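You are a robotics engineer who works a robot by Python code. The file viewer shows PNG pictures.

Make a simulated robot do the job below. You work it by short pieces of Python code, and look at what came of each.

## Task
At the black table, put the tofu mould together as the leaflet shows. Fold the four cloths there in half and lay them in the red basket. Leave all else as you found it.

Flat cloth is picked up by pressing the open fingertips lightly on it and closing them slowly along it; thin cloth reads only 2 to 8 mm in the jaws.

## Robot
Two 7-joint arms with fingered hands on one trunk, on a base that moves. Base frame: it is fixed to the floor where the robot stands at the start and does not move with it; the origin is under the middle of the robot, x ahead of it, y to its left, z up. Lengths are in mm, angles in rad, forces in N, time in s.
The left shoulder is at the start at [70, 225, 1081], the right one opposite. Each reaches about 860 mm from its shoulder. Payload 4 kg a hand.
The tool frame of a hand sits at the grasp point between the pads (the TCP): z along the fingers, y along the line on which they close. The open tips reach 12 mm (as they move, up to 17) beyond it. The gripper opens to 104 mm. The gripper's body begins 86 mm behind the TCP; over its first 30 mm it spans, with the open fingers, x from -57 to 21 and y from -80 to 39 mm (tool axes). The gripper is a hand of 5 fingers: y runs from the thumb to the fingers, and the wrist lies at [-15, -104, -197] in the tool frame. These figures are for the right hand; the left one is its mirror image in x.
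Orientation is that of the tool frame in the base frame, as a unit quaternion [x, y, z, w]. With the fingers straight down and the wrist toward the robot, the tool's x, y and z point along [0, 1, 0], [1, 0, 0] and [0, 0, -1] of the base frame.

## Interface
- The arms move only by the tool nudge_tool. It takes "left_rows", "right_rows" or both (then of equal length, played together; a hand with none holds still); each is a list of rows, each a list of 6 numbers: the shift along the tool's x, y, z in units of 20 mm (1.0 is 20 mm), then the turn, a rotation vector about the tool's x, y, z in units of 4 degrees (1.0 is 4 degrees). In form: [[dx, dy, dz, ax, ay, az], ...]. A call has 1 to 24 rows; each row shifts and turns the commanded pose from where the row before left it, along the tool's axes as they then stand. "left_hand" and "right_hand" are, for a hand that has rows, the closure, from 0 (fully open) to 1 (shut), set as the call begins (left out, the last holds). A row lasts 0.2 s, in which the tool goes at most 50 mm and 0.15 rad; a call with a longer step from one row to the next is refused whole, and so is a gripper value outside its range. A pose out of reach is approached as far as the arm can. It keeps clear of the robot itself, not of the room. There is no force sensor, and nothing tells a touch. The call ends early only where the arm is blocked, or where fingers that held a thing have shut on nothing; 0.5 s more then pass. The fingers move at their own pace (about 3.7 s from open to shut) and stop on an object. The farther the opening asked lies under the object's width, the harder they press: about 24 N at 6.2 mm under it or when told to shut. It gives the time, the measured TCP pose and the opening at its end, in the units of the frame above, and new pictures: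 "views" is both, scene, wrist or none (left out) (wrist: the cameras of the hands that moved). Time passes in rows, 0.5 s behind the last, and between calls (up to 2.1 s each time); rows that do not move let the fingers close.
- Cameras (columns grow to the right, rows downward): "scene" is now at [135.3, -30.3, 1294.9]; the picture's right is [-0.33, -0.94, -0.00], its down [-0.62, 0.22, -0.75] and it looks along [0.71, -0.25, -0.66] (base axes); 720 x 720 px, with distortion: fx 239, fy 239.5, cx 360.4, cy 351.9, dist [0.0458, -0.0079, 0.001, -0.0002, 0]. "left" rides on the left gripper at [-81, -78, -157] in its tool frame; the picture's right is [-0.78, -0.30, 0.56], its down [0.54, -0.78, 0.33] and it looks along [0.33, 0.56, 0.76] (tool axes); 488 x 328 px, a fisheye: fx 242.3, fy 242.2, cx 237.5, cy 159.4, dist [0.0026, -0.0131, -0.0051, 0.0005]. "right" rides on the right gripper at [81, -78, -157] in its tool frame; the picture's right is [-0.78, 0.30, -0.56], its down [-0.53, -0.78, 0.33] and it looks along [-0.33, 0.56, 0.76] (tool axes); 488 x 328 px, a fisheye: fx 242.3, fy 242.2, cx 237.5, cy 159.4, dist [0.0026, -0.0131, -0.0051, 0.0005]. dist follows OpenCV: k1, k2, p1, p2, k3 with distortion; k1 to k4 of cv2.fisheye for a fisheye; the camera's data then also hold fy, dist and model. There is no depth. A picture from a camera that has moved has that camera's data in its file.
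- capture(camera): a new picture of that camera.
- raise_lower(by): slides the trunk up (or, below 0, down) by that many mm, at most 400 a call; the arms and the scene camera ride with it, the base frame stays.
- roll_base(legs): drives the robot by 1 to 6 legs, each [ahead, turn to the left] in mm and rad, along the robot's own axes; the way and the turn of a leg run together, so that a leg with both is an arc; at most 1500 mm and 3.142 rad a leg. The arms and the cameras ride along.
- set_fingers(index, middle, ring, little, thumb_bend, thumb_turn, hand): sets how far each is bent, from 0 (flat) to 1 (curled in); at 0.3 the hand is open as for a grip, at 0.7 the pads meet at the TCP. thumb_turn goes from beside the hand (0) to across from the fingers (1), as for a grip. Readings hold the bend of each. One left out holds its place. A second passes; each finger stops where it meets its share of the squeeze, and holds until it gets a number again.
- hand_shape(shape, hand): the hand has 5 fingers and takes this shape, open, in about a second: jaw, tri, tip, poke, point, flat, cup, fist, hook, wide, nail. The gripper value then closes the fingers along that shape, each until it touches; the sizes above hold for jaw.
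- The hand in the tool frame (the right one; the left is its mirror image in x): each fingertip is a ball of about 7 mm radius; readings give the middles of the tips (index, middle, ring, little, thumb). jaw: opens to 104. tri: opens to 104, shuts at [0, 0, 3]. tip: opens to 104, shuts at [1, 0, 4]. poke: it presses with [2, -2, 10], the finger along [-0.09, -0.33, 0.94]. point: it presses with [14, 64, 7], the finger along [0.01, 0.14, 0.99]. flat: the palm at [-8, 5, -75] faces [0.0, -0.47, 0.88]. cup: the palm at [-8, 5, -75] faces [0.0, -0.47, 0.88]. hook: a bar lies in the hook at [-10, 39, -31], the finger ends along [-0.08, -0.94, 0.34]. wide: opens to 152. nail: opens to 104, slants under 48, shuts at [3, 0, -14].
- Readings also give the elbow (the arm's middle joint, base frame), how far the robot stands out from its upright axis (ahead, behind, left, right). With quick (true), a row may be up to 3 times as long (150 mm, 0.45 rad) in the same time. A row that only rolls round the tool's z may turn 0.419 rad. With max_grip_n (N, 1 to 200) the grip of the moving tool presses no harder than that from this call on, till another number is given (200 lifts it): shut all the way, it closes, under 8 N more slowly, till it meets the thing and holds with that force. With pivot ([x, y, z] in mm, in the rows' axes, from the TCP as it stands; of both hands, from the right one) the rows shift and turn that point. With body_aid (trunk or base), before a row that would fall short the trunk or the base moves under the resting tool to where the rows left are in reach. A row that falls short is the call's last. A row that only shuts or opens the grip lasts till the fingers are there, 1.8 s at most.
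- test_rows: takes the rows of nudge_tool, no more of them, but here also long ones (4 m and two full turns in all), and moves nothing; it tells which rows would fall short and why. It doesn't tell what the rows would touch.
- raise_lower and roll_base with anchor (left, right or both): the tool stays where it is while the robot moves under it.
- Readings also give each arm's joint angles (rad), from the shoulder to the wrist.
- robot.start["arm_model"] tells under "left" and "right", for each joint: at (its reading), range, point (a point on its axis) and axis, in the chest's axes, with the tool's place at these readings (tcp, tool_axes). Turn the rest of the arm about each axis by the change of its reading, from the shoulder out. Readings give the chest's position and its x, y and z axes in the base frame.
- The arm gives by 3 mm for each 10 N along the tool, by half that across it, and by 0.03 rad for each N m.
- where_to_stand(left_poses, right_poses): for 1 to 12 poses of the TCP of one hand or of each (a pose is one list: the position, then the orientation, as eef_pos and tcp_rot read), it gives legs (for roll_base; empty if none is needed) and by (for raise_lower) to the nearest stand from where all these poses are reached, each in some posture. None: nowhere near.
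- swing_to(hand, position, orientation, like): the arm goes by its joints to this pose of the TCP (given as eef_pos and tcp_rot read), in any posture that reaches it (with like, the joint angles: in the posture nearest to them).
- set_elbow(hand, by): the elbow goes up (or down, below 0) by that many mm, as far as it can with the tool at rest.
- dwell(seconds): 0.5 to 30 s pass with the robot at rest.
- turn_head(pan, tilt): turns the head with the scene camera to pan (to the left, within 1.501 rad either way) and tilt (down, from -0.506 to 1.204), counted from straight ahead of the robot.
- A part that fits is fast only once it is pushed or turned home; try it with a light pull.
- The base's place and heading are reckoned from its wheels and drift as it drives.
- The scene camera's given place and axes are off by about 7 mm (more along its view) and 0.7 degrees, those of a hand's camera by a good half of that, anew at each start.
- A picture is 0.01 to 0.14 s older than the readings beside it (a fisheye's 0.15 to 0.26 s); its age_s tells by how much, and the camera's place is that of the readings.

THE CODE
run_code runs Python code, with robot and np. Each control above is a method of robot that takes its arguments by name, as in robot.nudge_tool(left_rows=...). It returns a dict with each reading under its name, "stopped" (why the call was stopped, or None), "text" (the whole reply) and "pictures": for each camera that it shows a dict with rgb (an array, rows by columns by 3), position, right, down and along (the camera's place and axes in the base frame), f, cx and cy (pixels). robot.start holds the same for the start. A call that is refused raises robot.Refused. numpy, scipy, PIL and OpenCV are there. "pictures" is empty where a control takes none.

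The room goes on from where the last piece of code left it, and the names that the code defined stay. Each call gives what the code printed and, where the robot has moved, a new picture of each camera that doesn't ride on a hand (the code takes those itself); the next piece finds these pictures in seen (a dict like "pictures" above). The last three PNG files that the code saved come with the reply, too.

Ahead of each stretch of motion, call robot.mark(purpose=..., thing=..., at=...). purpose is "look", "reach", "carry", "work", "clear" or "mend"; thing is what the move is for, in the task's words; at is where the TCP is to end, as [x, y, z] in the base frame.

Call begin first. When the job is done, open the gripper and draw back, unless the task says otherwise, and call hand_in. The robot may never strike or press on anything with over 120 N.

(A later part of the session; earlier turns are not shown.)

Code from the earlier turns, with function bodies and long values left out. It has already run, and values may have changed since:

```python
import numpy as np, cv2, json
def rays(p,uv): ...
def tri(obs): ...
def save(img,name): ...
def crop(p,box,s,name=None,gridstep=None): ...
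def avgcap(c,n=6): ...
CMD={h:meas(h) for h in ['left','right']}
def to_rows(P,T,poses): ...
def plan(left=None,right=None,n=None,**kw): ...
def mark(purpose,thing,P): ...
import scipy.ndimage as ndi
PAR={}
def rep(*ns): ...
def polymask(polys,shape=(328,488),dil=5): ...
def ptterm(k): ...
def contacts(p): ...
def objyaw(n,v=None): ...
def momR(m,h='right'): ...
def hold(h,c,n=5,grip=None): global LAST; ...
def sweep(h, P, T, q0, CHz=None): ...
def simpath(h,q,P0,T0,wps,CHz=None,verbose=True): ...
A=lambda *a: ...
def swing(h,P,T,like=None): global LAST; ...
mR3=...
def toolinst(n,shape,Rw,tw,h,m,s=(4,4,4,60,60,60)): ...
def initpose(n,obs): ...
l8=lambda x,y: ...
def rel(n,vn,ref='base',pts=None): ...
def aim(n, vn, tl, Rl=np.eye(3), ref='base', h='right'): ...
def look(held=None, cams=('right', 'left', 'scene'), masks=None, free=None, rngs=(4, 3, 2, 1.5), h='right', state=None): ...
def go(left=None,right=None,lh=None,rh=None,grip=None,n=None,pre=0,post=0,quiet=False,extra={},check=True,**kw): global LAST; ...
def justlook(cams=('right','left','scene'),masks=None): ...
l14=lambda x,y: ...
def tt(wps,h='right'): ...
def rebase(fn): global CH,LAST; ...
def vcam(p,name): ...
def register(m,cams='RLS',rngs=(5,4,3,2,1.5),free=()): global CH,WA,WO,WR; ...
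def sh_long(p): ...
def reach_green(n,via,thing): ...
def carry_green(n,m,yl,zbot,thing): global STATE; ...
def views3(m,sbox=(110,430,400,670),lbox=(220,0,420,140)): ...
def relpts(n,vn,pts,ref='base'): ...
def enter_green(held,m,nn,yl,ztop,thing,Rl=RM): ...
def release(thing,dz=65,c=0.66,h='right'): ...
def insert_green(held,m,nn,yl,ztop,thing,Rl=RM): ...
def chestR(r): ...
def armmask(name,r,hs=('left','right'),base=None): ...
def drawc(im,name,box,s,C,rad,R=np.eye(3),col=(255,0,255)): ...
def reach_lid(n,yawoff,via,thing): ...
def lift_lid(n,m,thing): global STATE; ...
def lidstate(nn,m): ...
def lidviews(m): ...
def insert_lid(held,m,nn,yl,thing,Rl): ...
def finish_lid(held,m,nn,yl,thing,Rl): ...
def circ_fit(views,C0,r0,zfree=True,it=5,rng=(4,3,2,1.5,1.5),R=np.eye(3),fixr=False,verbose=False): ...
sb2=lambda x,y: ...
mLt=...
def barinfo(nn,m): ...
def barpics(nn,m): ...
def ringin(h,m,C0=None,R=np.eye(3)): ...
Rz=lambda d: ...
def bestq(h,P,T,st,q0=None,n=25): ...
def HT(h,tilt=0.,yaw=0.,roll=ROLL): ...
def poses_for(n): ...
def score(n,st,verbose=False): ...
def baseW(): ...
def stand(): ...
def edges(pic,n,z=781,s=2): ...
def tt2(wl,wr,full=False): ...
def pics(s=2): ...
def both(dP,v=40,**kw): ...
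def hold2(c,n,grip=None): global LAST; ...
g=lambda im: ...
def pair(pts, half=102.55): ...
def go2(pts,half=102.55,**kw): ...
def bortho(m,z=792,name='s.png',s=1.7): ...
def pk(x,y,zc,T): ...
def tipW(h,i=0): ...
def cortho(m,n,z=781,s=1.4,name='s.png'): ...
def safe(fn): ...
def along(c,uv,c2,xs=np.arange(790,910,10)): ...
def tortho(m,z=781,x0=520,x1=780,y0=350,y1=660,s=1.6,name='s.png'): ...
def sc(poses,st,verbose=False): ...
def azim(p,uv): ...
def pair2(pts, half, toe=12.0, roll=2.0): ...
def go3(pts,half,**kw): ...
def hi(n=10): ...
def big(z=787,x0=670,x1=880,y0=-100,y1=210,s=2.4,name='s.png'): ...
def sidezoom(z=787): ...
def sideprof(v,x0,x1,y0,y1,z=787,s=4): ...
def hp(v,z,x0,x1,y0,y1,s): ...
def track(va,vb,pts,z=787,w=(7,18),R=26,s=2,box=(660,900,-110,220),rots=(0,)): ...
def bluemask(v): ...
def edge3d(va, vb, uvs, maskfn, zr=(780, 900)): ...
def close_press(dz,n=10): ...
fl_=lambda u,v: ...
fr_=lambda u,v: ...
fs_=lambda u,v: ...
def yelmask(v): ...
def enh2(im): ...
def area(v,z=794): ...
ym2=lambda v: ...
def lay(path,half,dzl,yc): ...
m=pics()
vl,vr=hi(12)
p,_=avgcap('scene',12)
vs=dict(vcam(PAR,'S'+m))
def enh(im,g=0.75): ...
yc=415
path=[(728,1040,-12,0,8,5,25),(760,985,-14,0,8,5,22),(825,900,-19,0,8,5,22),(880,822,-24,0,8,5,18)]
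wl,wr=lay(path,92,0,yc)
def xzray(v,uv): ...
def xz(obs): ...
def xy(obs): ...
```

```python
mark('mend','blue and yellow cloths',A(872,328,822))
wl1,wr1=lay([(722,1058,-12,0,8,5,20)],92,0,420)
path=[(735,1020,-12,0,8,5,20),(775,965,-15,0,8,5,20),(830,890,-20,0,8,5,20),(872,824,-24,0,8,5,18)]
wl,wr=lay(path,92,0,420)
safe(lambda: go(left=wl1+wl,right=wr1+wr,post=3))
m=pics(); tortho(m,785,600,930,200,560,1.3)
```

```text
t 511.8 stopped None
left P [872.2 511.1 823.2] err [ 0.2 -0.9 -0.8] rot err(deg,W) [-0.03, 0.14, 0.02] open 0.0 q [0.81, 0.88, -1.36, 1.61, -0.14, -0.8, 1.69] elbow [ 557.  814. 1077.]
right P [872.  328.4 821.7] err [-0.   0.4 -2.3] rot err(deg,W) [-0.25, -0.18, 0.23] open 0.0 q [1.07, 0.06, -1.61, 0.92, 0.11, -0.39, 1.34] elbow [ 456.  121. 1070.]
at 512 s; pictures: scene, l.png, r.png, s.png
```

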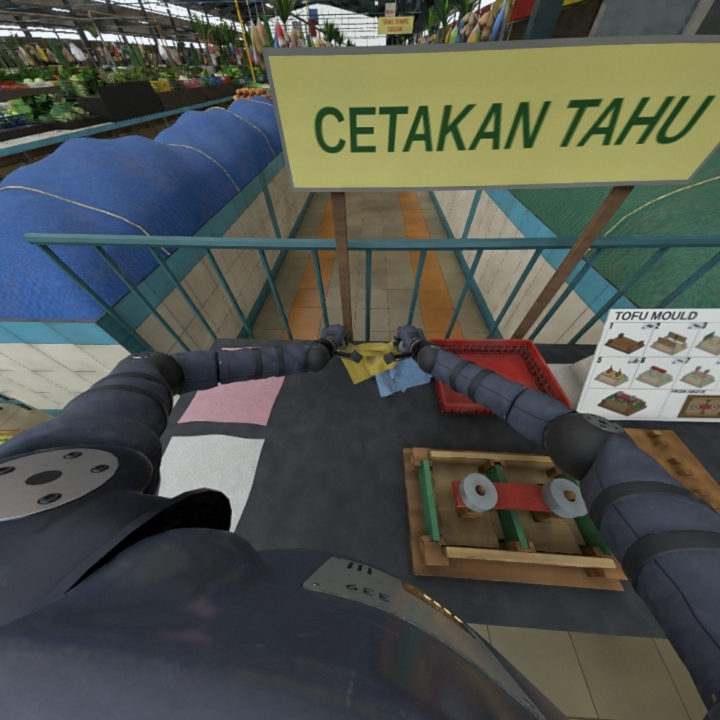

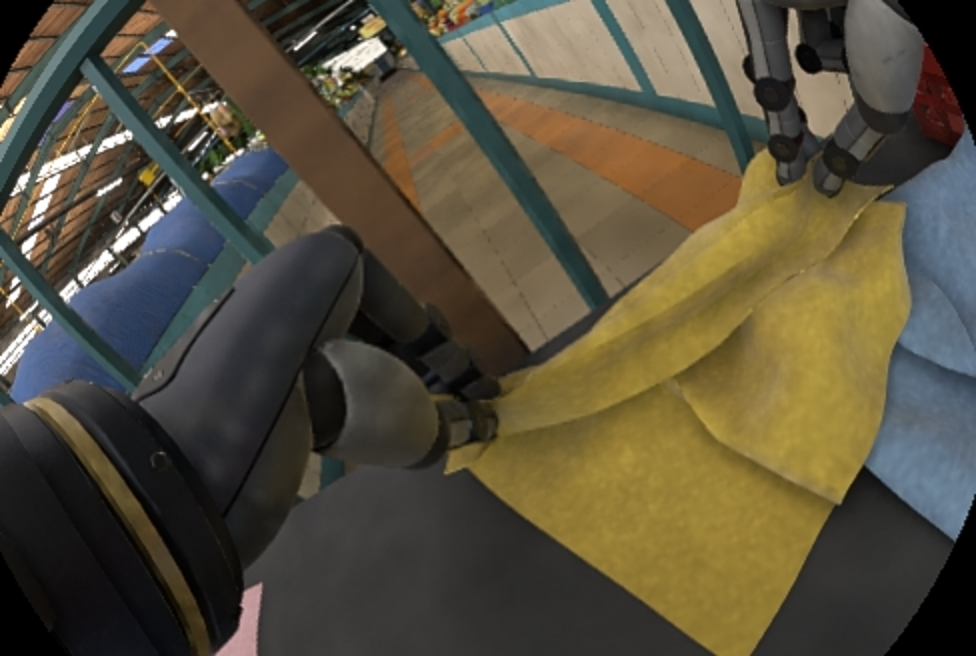

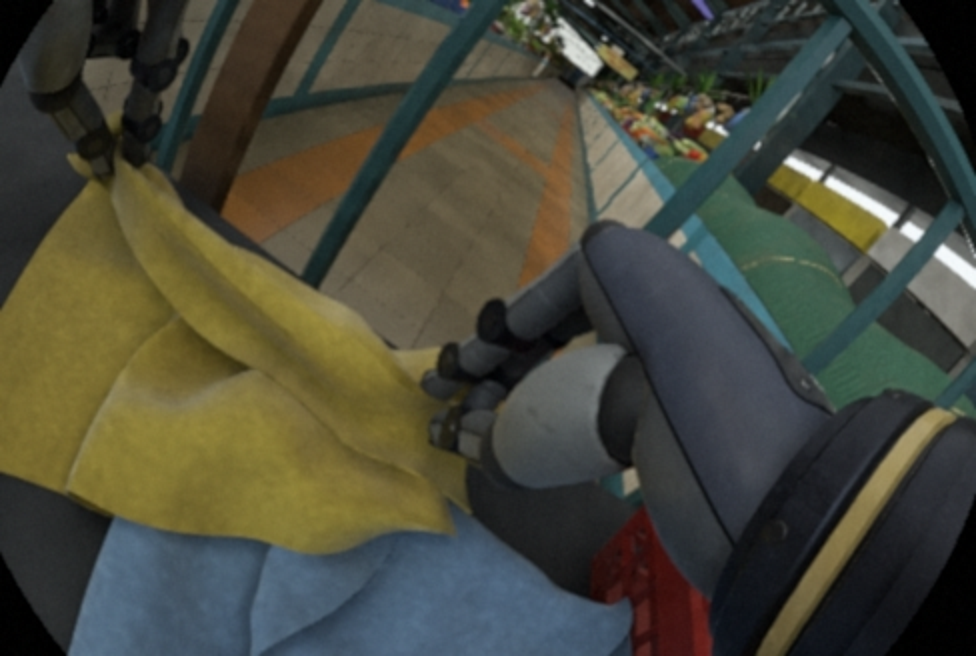

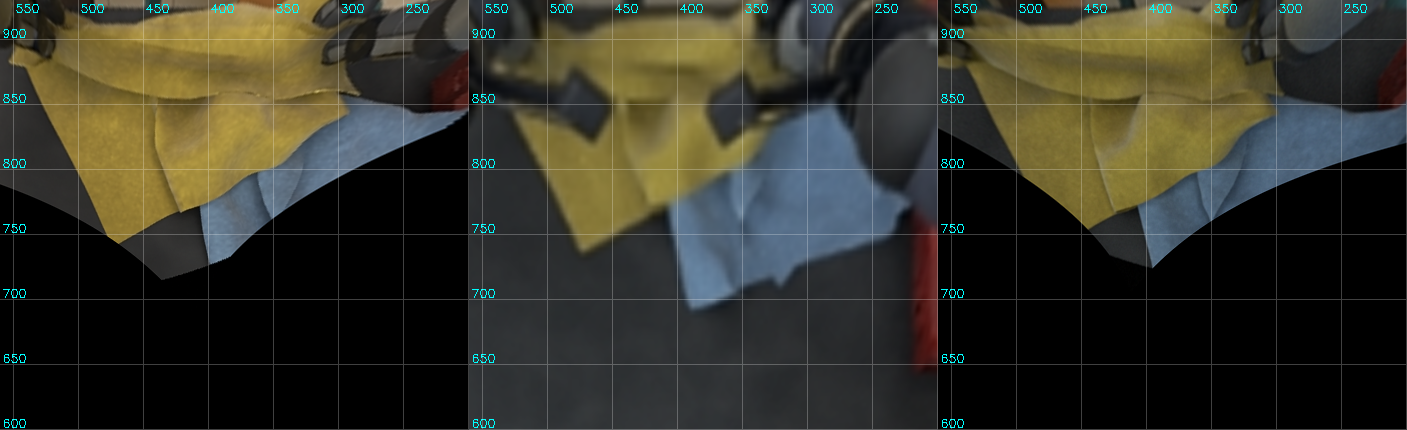

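```python
mark('mend','yellow cloth off the blue one',A(810,655,850))
hold('right',0.55,7)
wr=[(A(862,335,880),HT('right',-22,4,6),25),(A(825,420,890),HT('right',-18,0,7),20)]
wl=[(A(868,530,835),HT('left',-24,-8,5),12),(A(812,655,850),HT('left',-20,-4,6),18)]
safe(lambda: go(right=wr[:1]))
safe(lambda: go(left=wl,right=wr[1:],post=3))
m=pics(); tortho(m,785,600,930,220,700,1.1)
```

```text
t 514.6 stopped None
right P [872.  328.4 821.7] err [-0.   0.4 -2.3] rot err(deg,W) [-0.25, -0.18, 0.23] open 45.8 q [1.07, 0.06, -1.61, 0.92, 0.11, -0.39, 1.34] elbow [ 456.  121. 1070.]
[[9.0, 30.8, 3.7], [-8.8, 31.2, 4.5], [-23.9, -6.8, -56.5], [-36.7, -8.5, -62.6], [-0.1, -32.4, 2.9]] [0.52, 0.52, 0.95, 0.96, 0.54, 1.0]
t 516.0 stopped None
right P [861.4 335.4 877. ] err [-0.6  0.4 -3. ] rot err(deg,W) [-0.01, 0.04, 0.38] open 45.8 q [1.18, 0.12, -1.64, 1.14, 0.27, -0.6, 1.34] elbow [ 464.   97. 1105.]
t 519.5 stopped None
left P [812.9 653.2 849.9] err [ 0.9 -1.8 -0.1] rot err(deg,W) [0.27, -0.07, -0.24] open 0.0 q [0.67, 1.31, -1.3, 1.89, -0.12, -0.7, 1.8] elbow [ 487.  914. 1152.]
right P [824.3 420.6 886.7] err [-0.7  0.6 -3.3] rot err(deg,W) [0.05, -0.2, 0.15] open 45.8 q [1.16, -0.02, -1.61, 1.22, 0.26, -0.88, 1.41] elbow [ 476.  141. 1098.]
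at 521 s; pictures: scene, l.png, r.png, s.png
```

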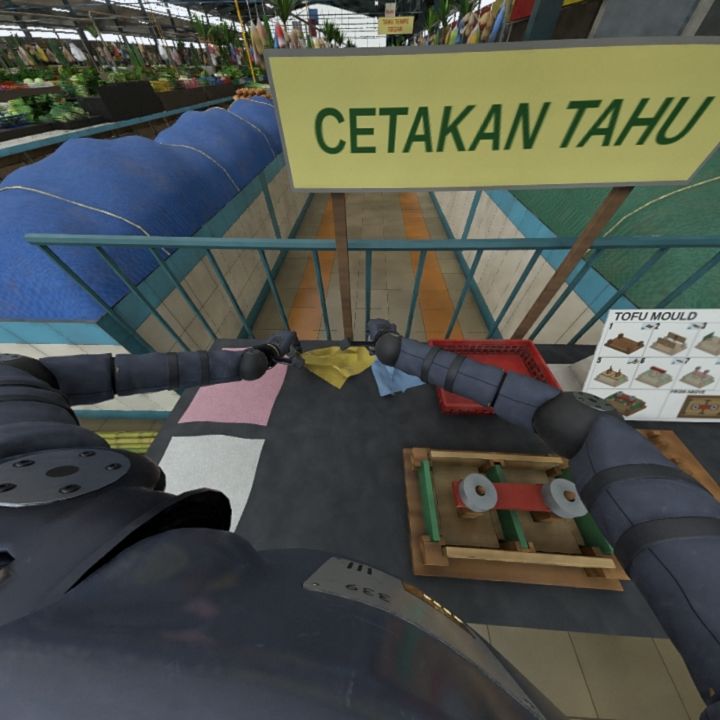

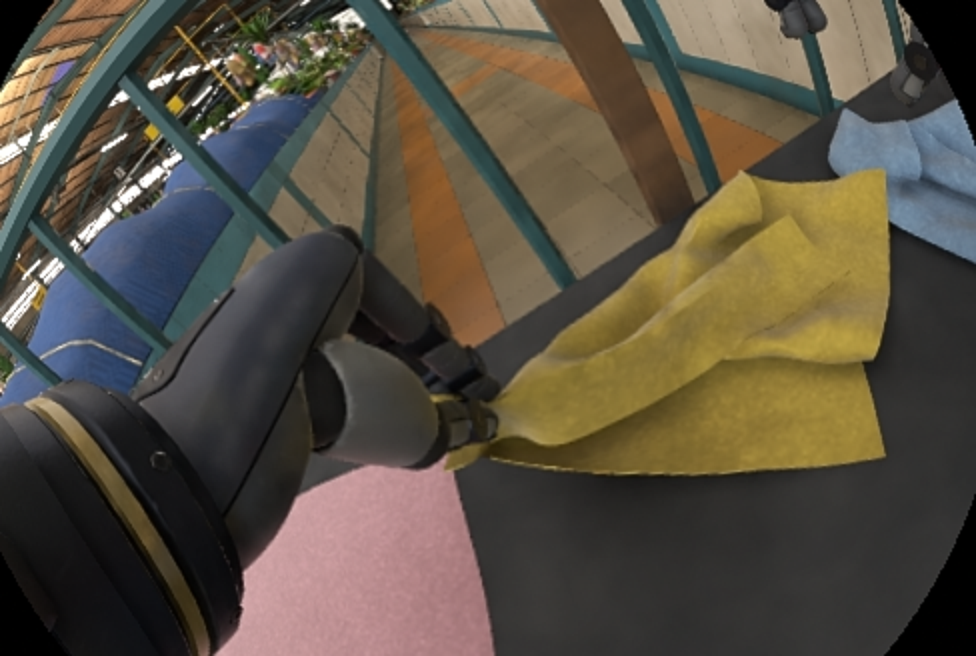

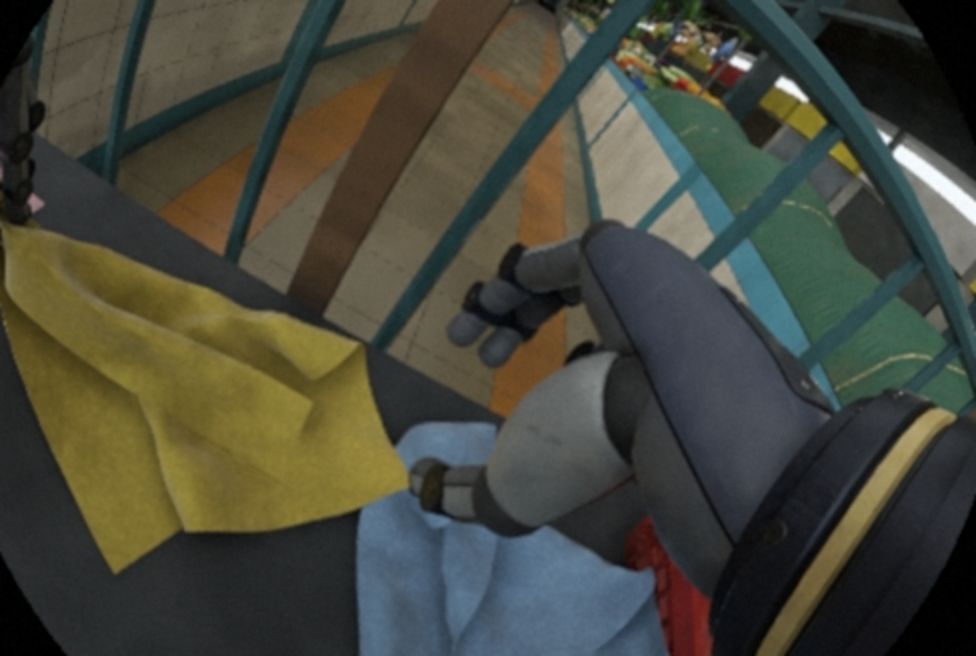

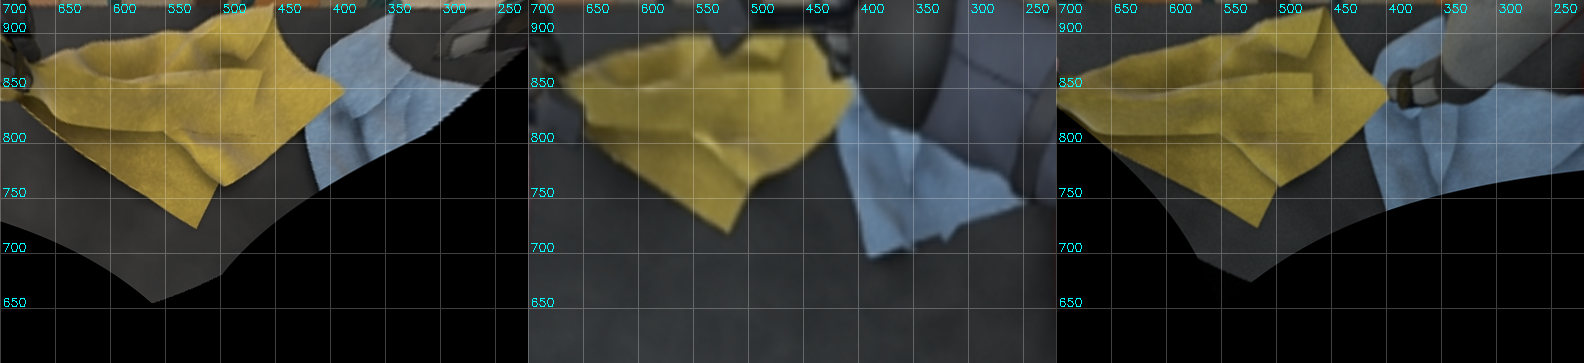

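```python
vl,vr=hi(12)
def enh2(im):
    g=im.astype(float).sum(2); lo=ndi.gaussian_filter(g,25); return np.clip(128+(g-lo)*3.0,0,255).astype(np.uint8)
def dual(im): return np.vstack([im,np.repeat(enh2(im)[...,None],3,2)])
save(dual(crop(vl,(230,60,470,250),4,gridstep=20)),'l.png')
save(dual(crop(vr,(0,90,240,300),4,gridstep=20)),'r.png')
big(795,700,940,380,680,2.6)
```

```text
at 522 s; pictures: l.png, r.png, s.png
```

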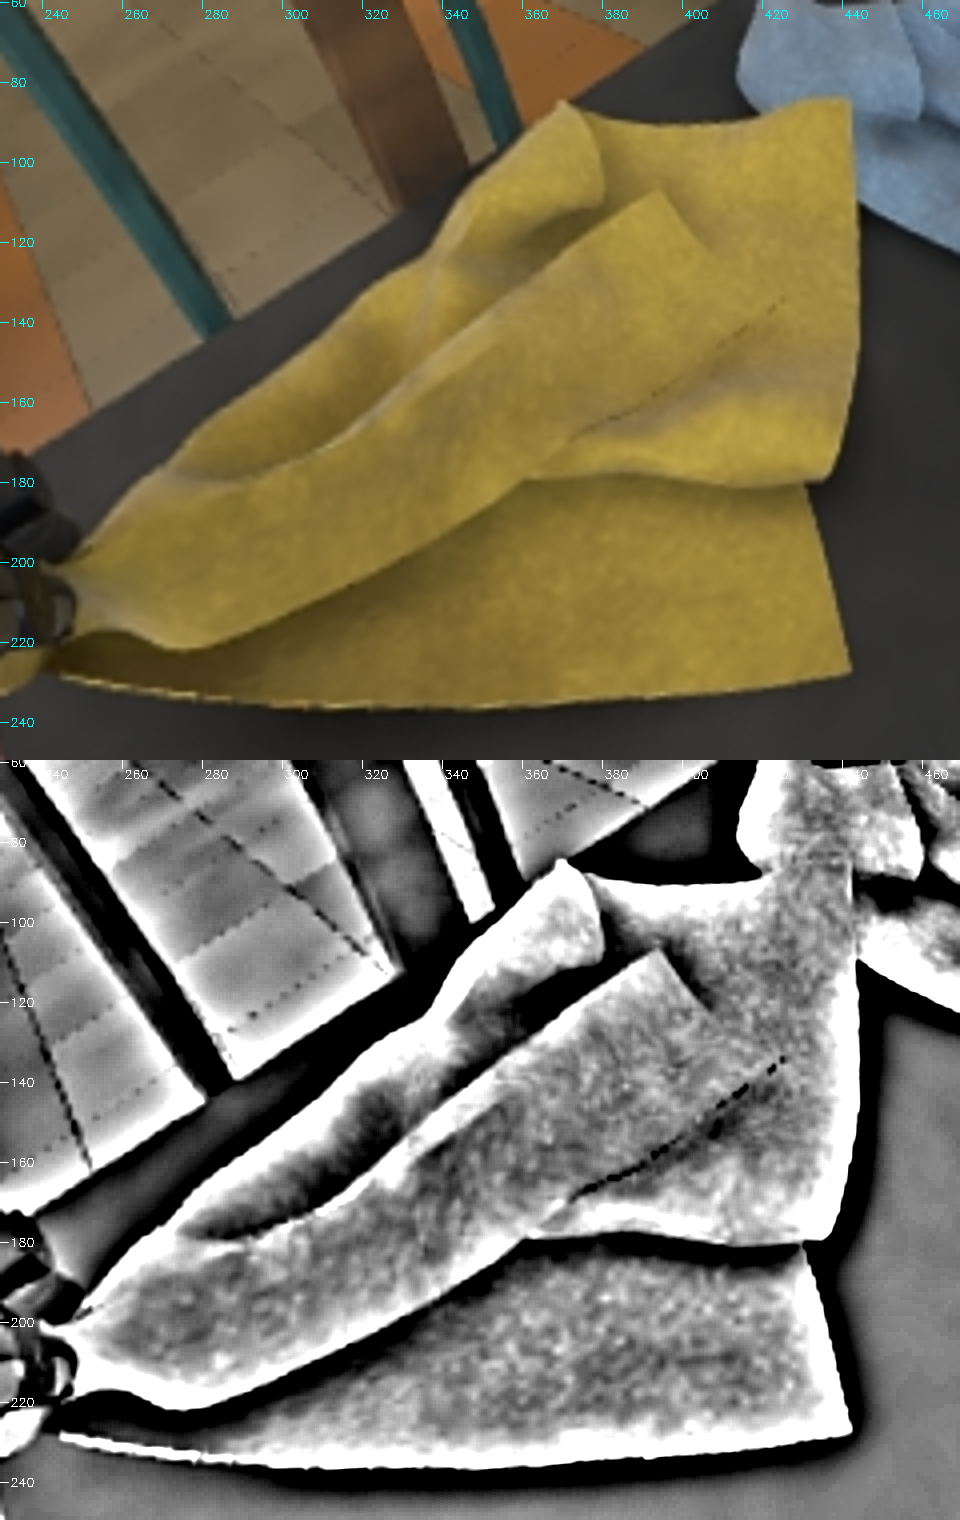

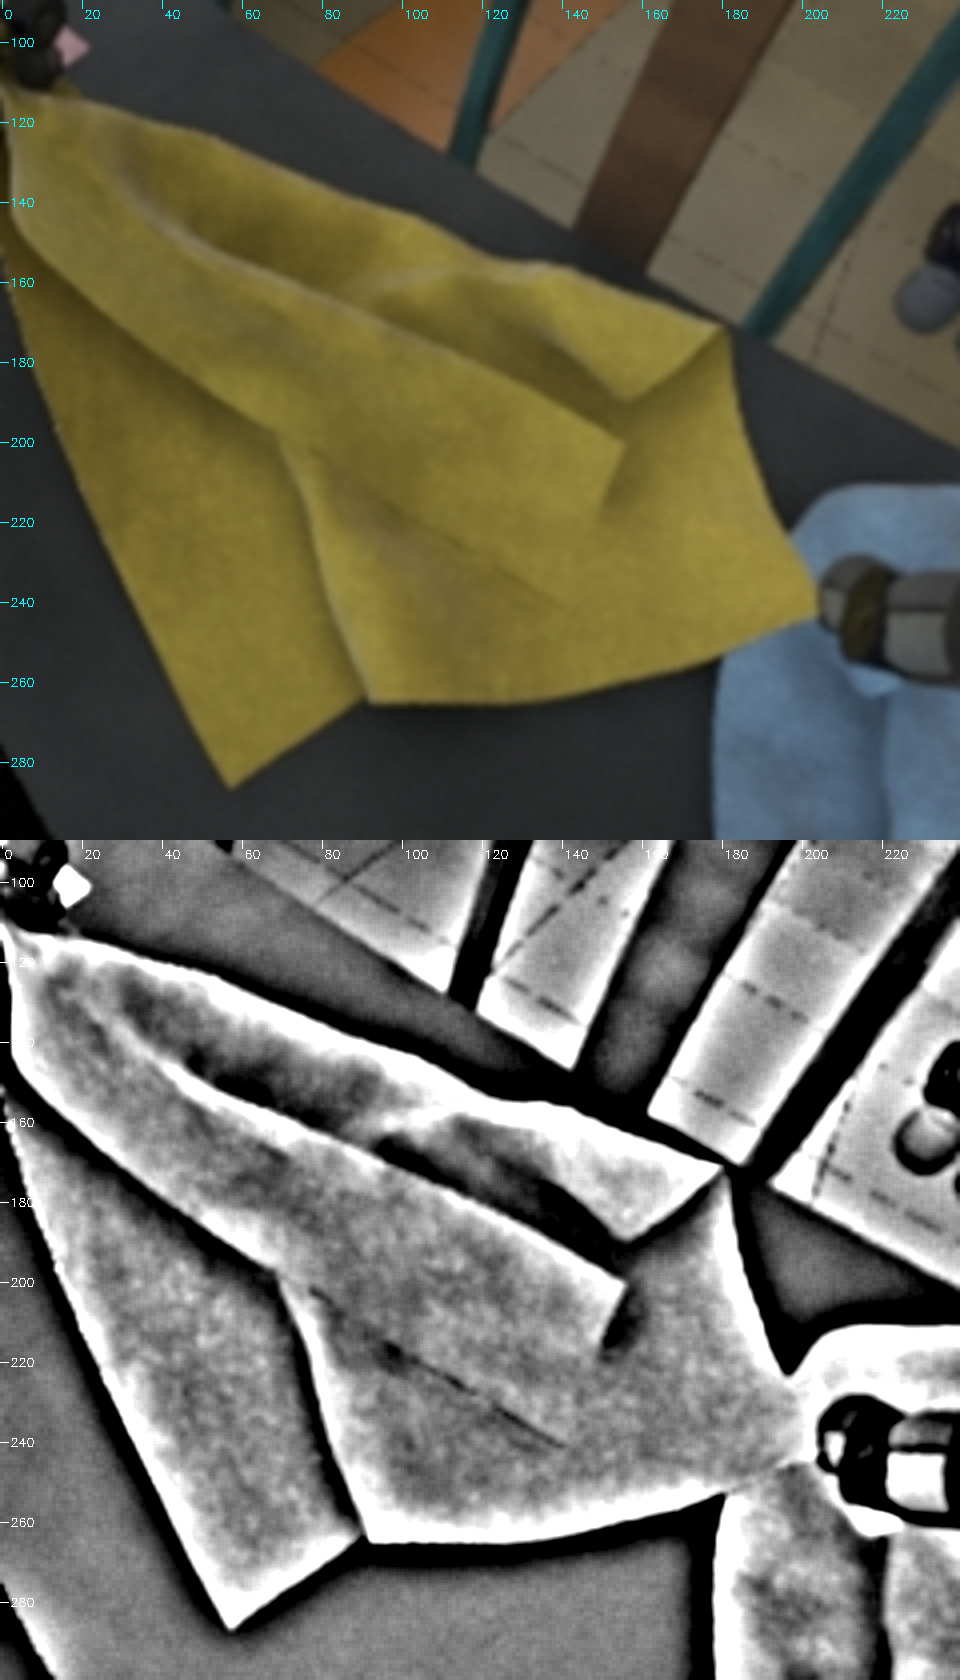

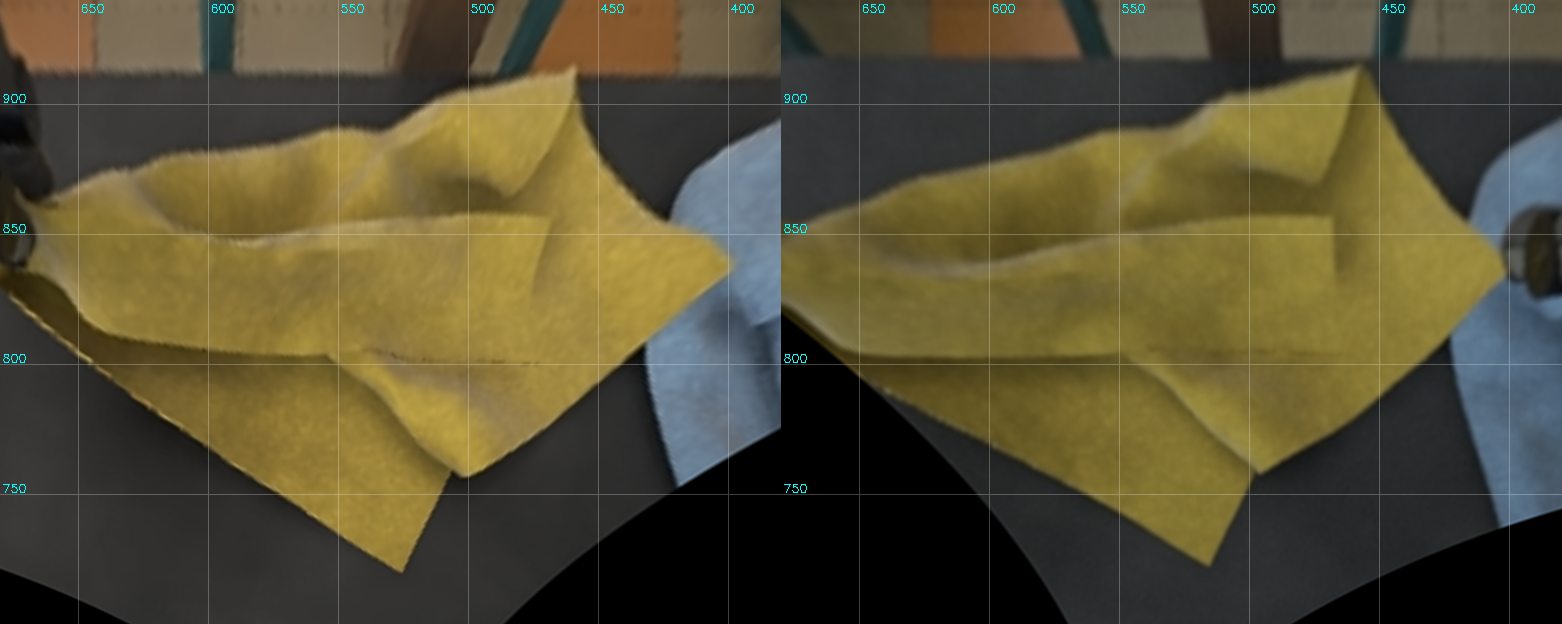

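```python
print('T_R',tri([(vl,(425,134)),(vr,(140,241))]))
print('fold',tri([(vl,(395,108)),(vr,(155,200))]))
print('valley',tri([(vl,(379,111)),(vr,(157,189))]))
print('crease',tri([(vl,(370,85)),(vr,(180,170.5))]))
print('B_R',tri([(vl,(441.5,84)),(vr,(204,243))]))
print('B_L',tri([(vl,(442,227)),(vr,(57,286.5))]))
print('pleat',tri([(vl,(436,179)),(vr,(92,265))]))
print('ridge',tri([(vl,(361,179.5)),(vr,(68,197))]))
wr=[(A(831,490,830),HT('right',0,0,7),22),(A(831,490,797),HT('right',0,0,7),10)]
wl=[(A(812,657,850),HT('left',-14,-9,11),18)]
tt2(wl,wr,True)
def camc(h,P,T): return P+T@A(81 if h=='right' else -81,-78,-157)
print(camc('left',*wl[0][:2]),camc('right',*wr[0][:2]),camc('right',*wr[1][:2]))
```

```text
T_R (array([809.9, 464.6, 781.9]), [array([0., 0.]), array([ 0. , -0.1])])
fold (array([855.5, 468.9, 794.7]), [array([-0.9, -0.6]), array([-0.2,  1.1])])
valley (array([887.3, 472.4, 773.8]), [array([-0.3, -0.2]), array([-0. ,  0.4])])
crease (array([917. , 457.7, 792.6]), [array([-0.3, -0.2]), array([-0. ,  0.3])])
B_R (array([832.9, 403.1, 800.2]), [array([0.5, 0.3]), array([ 0. , -0.7])])
B_L (array([724.6, 518.8, 777.4]), [array([0.3, 0.3]), array([ 0. , -0.4])])
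pleat (array([760.6, 497. , 786. ]), [array([0.2, 0.1]), array([ 0. , -0.2])])
ridge (array([809. , 552.7, 786.8]), [array([0.2, 0.2]), array([ 0. , -0.3])])
9 right hand would fall short: row 5, 6, 7, 8, 9 (row 5: the arm would meet the robot's body; short by 15.0 mm and 0.052 rad; the last pose is in reach with the trunk moved by -250.0 mm; with body_aid the robot looks for a place from which the rows are in reach)
left fingertips at the last pose, as now bent (base frame): [[962.0, 20.0, 847.0], [962.0, 35.0, 845.0], [935.0, 58.0, 906.0], [932.0, 70.0, 908.0], [950.0, 26.0, 843.0]]
right fingertips at the last pose, as now bent (base frame): [[1050.0, -111.0, 791.0], [1055.0, -128.0, 789.0], [1026.0, -161.0, 847.0], [1028.0, -173.0, 851.0], [992.0, -138.0, 791.0]]
[689.  626.3 995.7] [753.  551.3 995.7] [753.  551.3 962.7]
at 522 s; pictures: scene
```

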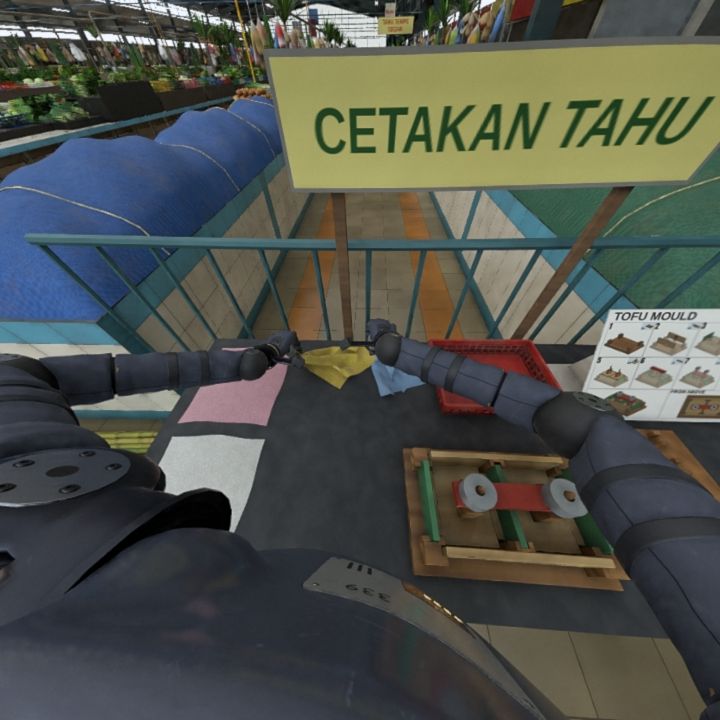

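```python
def tq(wl,wr):
    hs,ps,rows,N=plan(left=wl,right=wr); k=int(np.ceil(N/24))
    t=robot.test_rows(**{h+'_rows':to_rows(*CMD[h],ps[h][::-1][::k][::-1]) for h in hs})['text'].split('\n')[0]
    return t[:170]
for lp in [(812,657,850,-14,-9,11),(812,740,880,-14,-9,11)]:
  wl=[(A(*lp[:3]),HT('left',*lp[3:]),18)]
  for tl,yw,ro in [(0,0,7),(0,10,7),(0,20,7),(0,0,12),(-5,0,7),(-5,10,7),(-8,10,7),(0,30,4)]:
    wr=[(A(833,488,830),HT('right',tl,yw,ro),22),(A(833,488,795),HT('right',tl,yw,ro),10)]
    print(lp[1],tl,yw,ro,tq(wl,wr))
q,e,mg,el,wr_=bestq('right',A(833,488,795),HT('right',0,0,7),stand(),n=10); print(q,e,mg,el,wr_)
print(stand())
```

```text
657 0 0 7 right hand would fall short: row 5, 6, 7, 8, 9 (row 5: the arm would meet the robot's body; short by 16.0 mm and 0.052 rad; the last pose is in reach with the trunk moved
657 0 10 7 right hand would fall short: row 5, 6, 7, 8, 9 (row 5: the arm would meet the robot's body; short by 11.0 mm and 0.052 rad; the last pose is in reach with the trunk moved
657 0 20 7 right hand would fall short: row 5, 6, 7, 8, 9 (row 5: the arm would meet the robot's body; short by 11.0 mm and 0.07 rad; the last pose is in reach with the trunk moved 
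657 0 0 12 right hand would fall short: row 5, 6, 7, 8, 9 (row 5: the arm would meet the robot's body; short by 8.0 mm and 0.035 rad; the last pose is in reach with the trunk moved 
657 -5 0 7 right hand would fall short: row 5, 6, 7, 8, 9 (row 5: the arm would meet the robot's body; short by 8.0 mm and 0.017 rad; the last pose is in reach with the trunk moved 
657 -5 10 7 right hand would fall short: row 6, 7, 8, 9 (row 6: the arm would meet the robot's body; short by 9.0 mm and 0.0 rad; the last pose is in reach with the trunk moved by -1
657 -8 10 7 right hand would fall short: row 7, 8, 9 (row 7: the arm would meet the robot's body; short by 10.0 mm and 0.0 rad; the last pose is in reach with the trunk moved by -100
657 0 30 4 right hand would fall short: row 5, 6, 7, 8, 9 (row 5: the arm would meet the robot's body; short by 12.0 mm and 0.087 rad; the last pose is in reach with the trunk moved
740 0 0 7 right hand would fall short: row 5, 6, 7, 8, 9 (row 5: the arm would meet the robot's body; short by 16.0 mm and 0.052 rad; the last pose is in reach with the trunk moved
740 0 10 7 right hand would fall short: row 5, 6, 7, 8, 9 (row 5: the arm would meet the robot's body; short by 11.0 mm and 0.052 rad; the last pose is in reach with the trunk moved
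740 0 20 7 right hand would fall short: row 5, 6, 7, 8, 9 (row 5: the arm would meet the robot's body; short by 11.0 mm and 0.07 rad; the last pose is in reach with the trunk moved 
740 0 0 12 right hand would fall short: row 5, 6, 7, 8, 9 (row 5: the arm would meet the robot's body; short by 8.0 mm and 0.035 rad; the last pose is in reach with the trunk moved 
740 -5 0 7 right hand would fall short: row 5, 6, 7, 8, 9 (row 5: the arm would meet the robot's body; short by 8.0 mm and 0.017 rad; the last pose is in reach with the trunk moved 
740 -5 10 7 right hand would fall short: row 6, 7, 8, 9 (row 6: the arm would meet the robot's body; short by 9.0 mm and 0.0 rad; the last pose is in reach with the trunk moved by -1
740 -8 10 7 right hand would fall short: row 7, 8, 9 (row 7: the arm would meet the robot's body; short by 10.0 mm and 0.0 rad; the last pose is in reach with the trunk moved by -100
740 0 30 4 right hand would fall short: row 5, 6, 7, 8, 9 (row 5: the arm would meet the robot's body; short by 12.0 mm and 0.087 rad; the last pose is in reach with the trunk moved
[ 1.1 -0.4 -1.6  0.3  0.8 -0.7  0.9] 0.27541872783083143 0.020000000000000018 [ 332.3  -83.6 -142.8] [ 554.5   96.8 -263.8]
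(np.float64(185.77110036924086), np.float64(447.20729267308286), np.float64(-18.280953848850913), np.float64(1230.7999999999997))
at 522 s; pictures: scene
```

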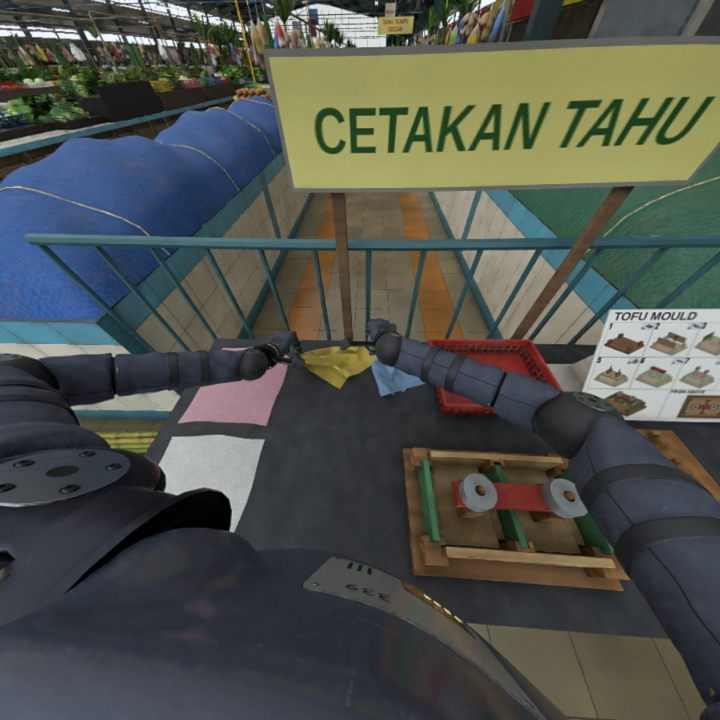

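```python
st=stand()
def hsc(h,P,T,st):
    q,e,mg,el,wr_=bestq(h,P,T,st,n=10); return (round(e,3),round(mg,2),np.round(q,2).tolist())
for hd in (-8,0,6,12):
    s2=(st[0],st[1],hd,st[3])
    print(hd,'pinch',hsc('right',A(833,488,791),HT('right',0,0,7),s2))
    print('   ',sc([(890,565,1070,-15,95,7),(800,565,900,-8,95,7),(680,565,795,0,95,7),(765,565,792,0,102,6),(765,565,1000,-5,102,6)],s2))
```

```text
-8 pinch (np.float64(0.0), np.float64(0.25), [1.04, -0.15, -1.46, 0.77, 0.55, -0.85, 1.1])
    [0.41, 0.5, 0.51, 0.48, 0.45]
0 pinch (np.float64(0.0), np.float64(0.48), [1.02, 0.08, -1.43, 1.01, 0.49, -0.94, 1.23])
    [0.62, 0.69, 0.6, 0.66, 0.56]
6 pinch (np.float64(0.0), np.float64(0.64), [0.99, 0.24, -1.4, 1.16, 0.46, -1.0, 1.3])
    [0.73, 0.75, 0.68, 0.8, 0.54]
12 pinch (np.float64(0.0), np.float64(0.8), [0.96, 0.4, -1.38, 1.29, 0.44, -1.04, 1.37])
    [0.69, 0.71, 0.64, 0.83, 0.5]
at 522 s; pictures: none, as the robot has not moved
```

```python
mark('reach','yellow cloth corner',A(833,488,795))
vl0,vr0=vl,vr
r=rebase(lambda: robot.roll_base(legs=[[0,0.36]],anchor='both'))
print(r['text'][:300]); print(baseW(), CMD)
r=robot.turn_head(pan=0.0,tilt=0.85); LAST=dict(r)
m=justlook(masks={'left':mLt,'right':mR3}); register(m,cams='S',rngs=(10,8,6,4,3,2,1.5))
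print(stand(),CMD)
m=pics(); tortho(m,785,600,930,220,700,1.1)
```

```text
None [422.0, -359.6, 0.332] [ 185.8  446.5 1230. ]
time_s: 525.4
left_eef_pos: [959.7, 19.9, 849.6]
left_tcp_rot: [0.62, 0.763, 0.105, 0.148]
left_opening: 0.0
left_shape: tri
left_bend: [0.7, 0.71, 1.0, 1.0, 0.7, 1.0]
left_fingertips: [[-3.3, 3.2, 4.2], [11.8, 3.9, 3.9], [24.9, -3.8, -65.7], [36.9, -5.3, -69.8], [4.6, -9.5, 3.4]]
left_joint angles:
(np.float64(188.50072558677417), np.float64(444.496361804948), np.float64(0.03693716493242183)) {'left': (array([813.3, 651.2, 849.6]), array([[ 0.1,  0.9,  0.3],
       [ 1. , -0.1, -0.1],
       [-0.1,  0.3, -0.9]])), 'right': (array([824.9, 418.9, 886.6]), array([[-0. ,  1. ,  0.3],
       [ 1. ,  0. ,  0.1],
       [ 0.1,  0.3, -0.9]]))}
{'S168': (388, 0.22)}
{'S168': (388, 0.22)}
odo.x=-0.35(0.74) odo.y=-0.19(0.78) odo.c=7.83(2.01) 
 n_right_168 [0. 0. 0. 0. 0. 0.] +- [0 0 0 0 0 0] 
 n_left_168 [0. 0. 0. 0. 0. 0.] +- [0 0 0 0 0 0] 
 n_S168 [ 0.   0.   0.1 -0.  -0.1  0. ] +- [0.4 0.4 0.4 0.8 0.8 0.8] 
(np.float64(185.41307139510477), np.float64(446.294325804046), np.float64(2.5647196993948067), np.float64(1230.0)) {'left': (array([811.4, 656. , 849.6]), array([[ 0.1,  0.9,  0.3],
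       [ 1. , -0.1, -0.1],
       [-0.1,  0.3, -0.9]])), 'right': (array([824.7, 423.8, 886.6]), array([[-0. ,  1. ,  0.3],
       [ 1. ,  0. ,  0.1],
       [ 0.1,  0.3, -0.9]]))}
at 531 s; pictures: scene, l.png, r.png, s.png
```

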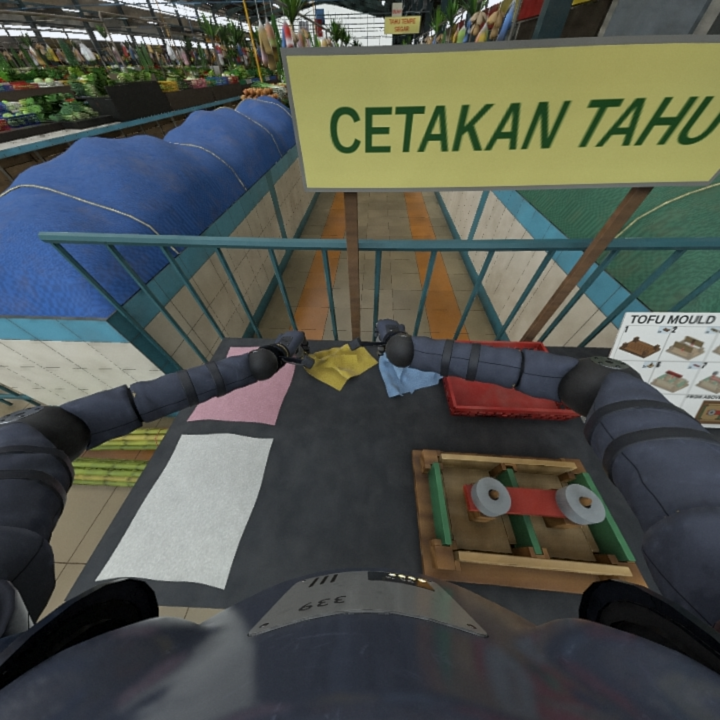

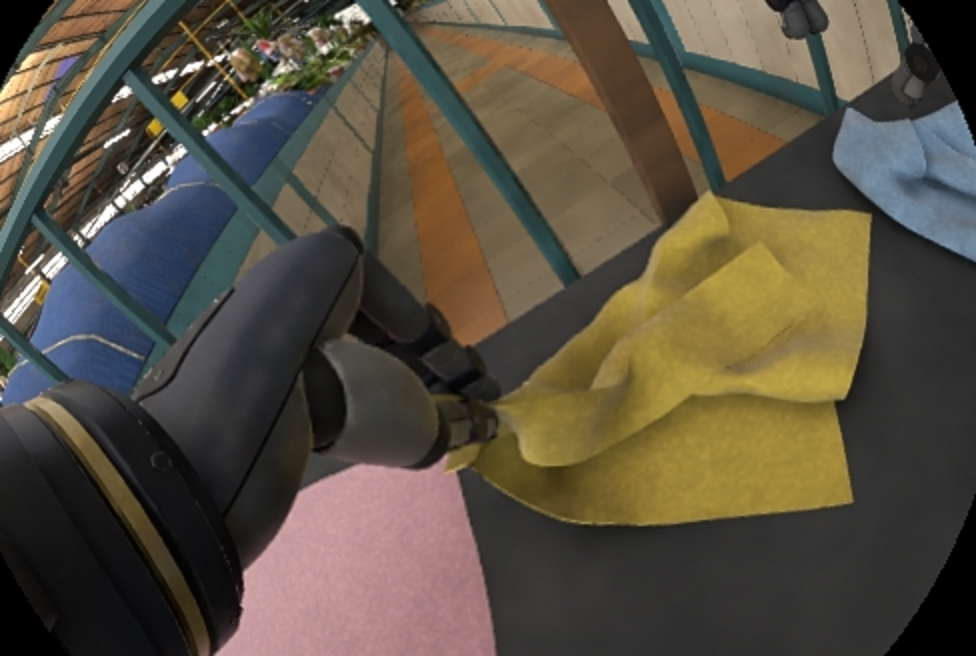

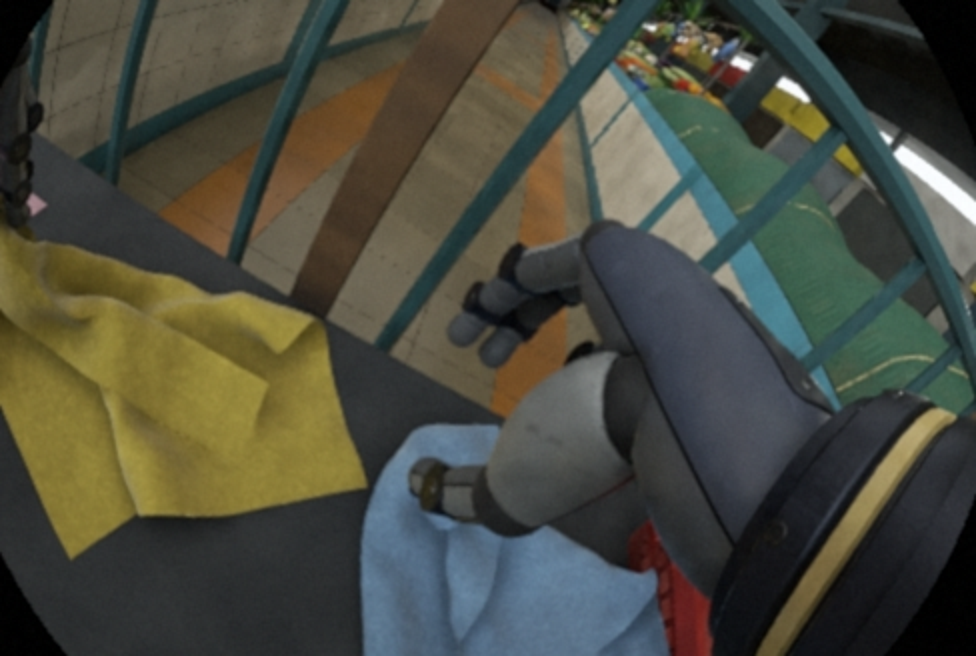

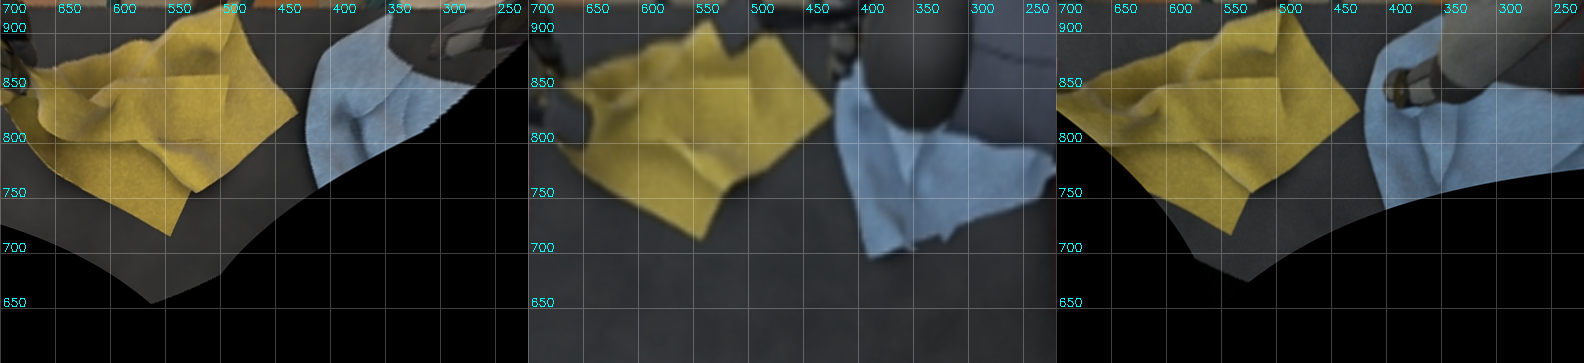

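```python
vl,vr=hi(12)
save(dual(crop(vl,(300,90,450,220),5,gridstep=10)),'l.png')
save(dual(crop(vr,(30,140,190,270),5,gridstep=10)),'r.png')
big(785,740,930,420,660,3)
```

```text
at 535 s; pictures: l.png, r.png, s.png
```

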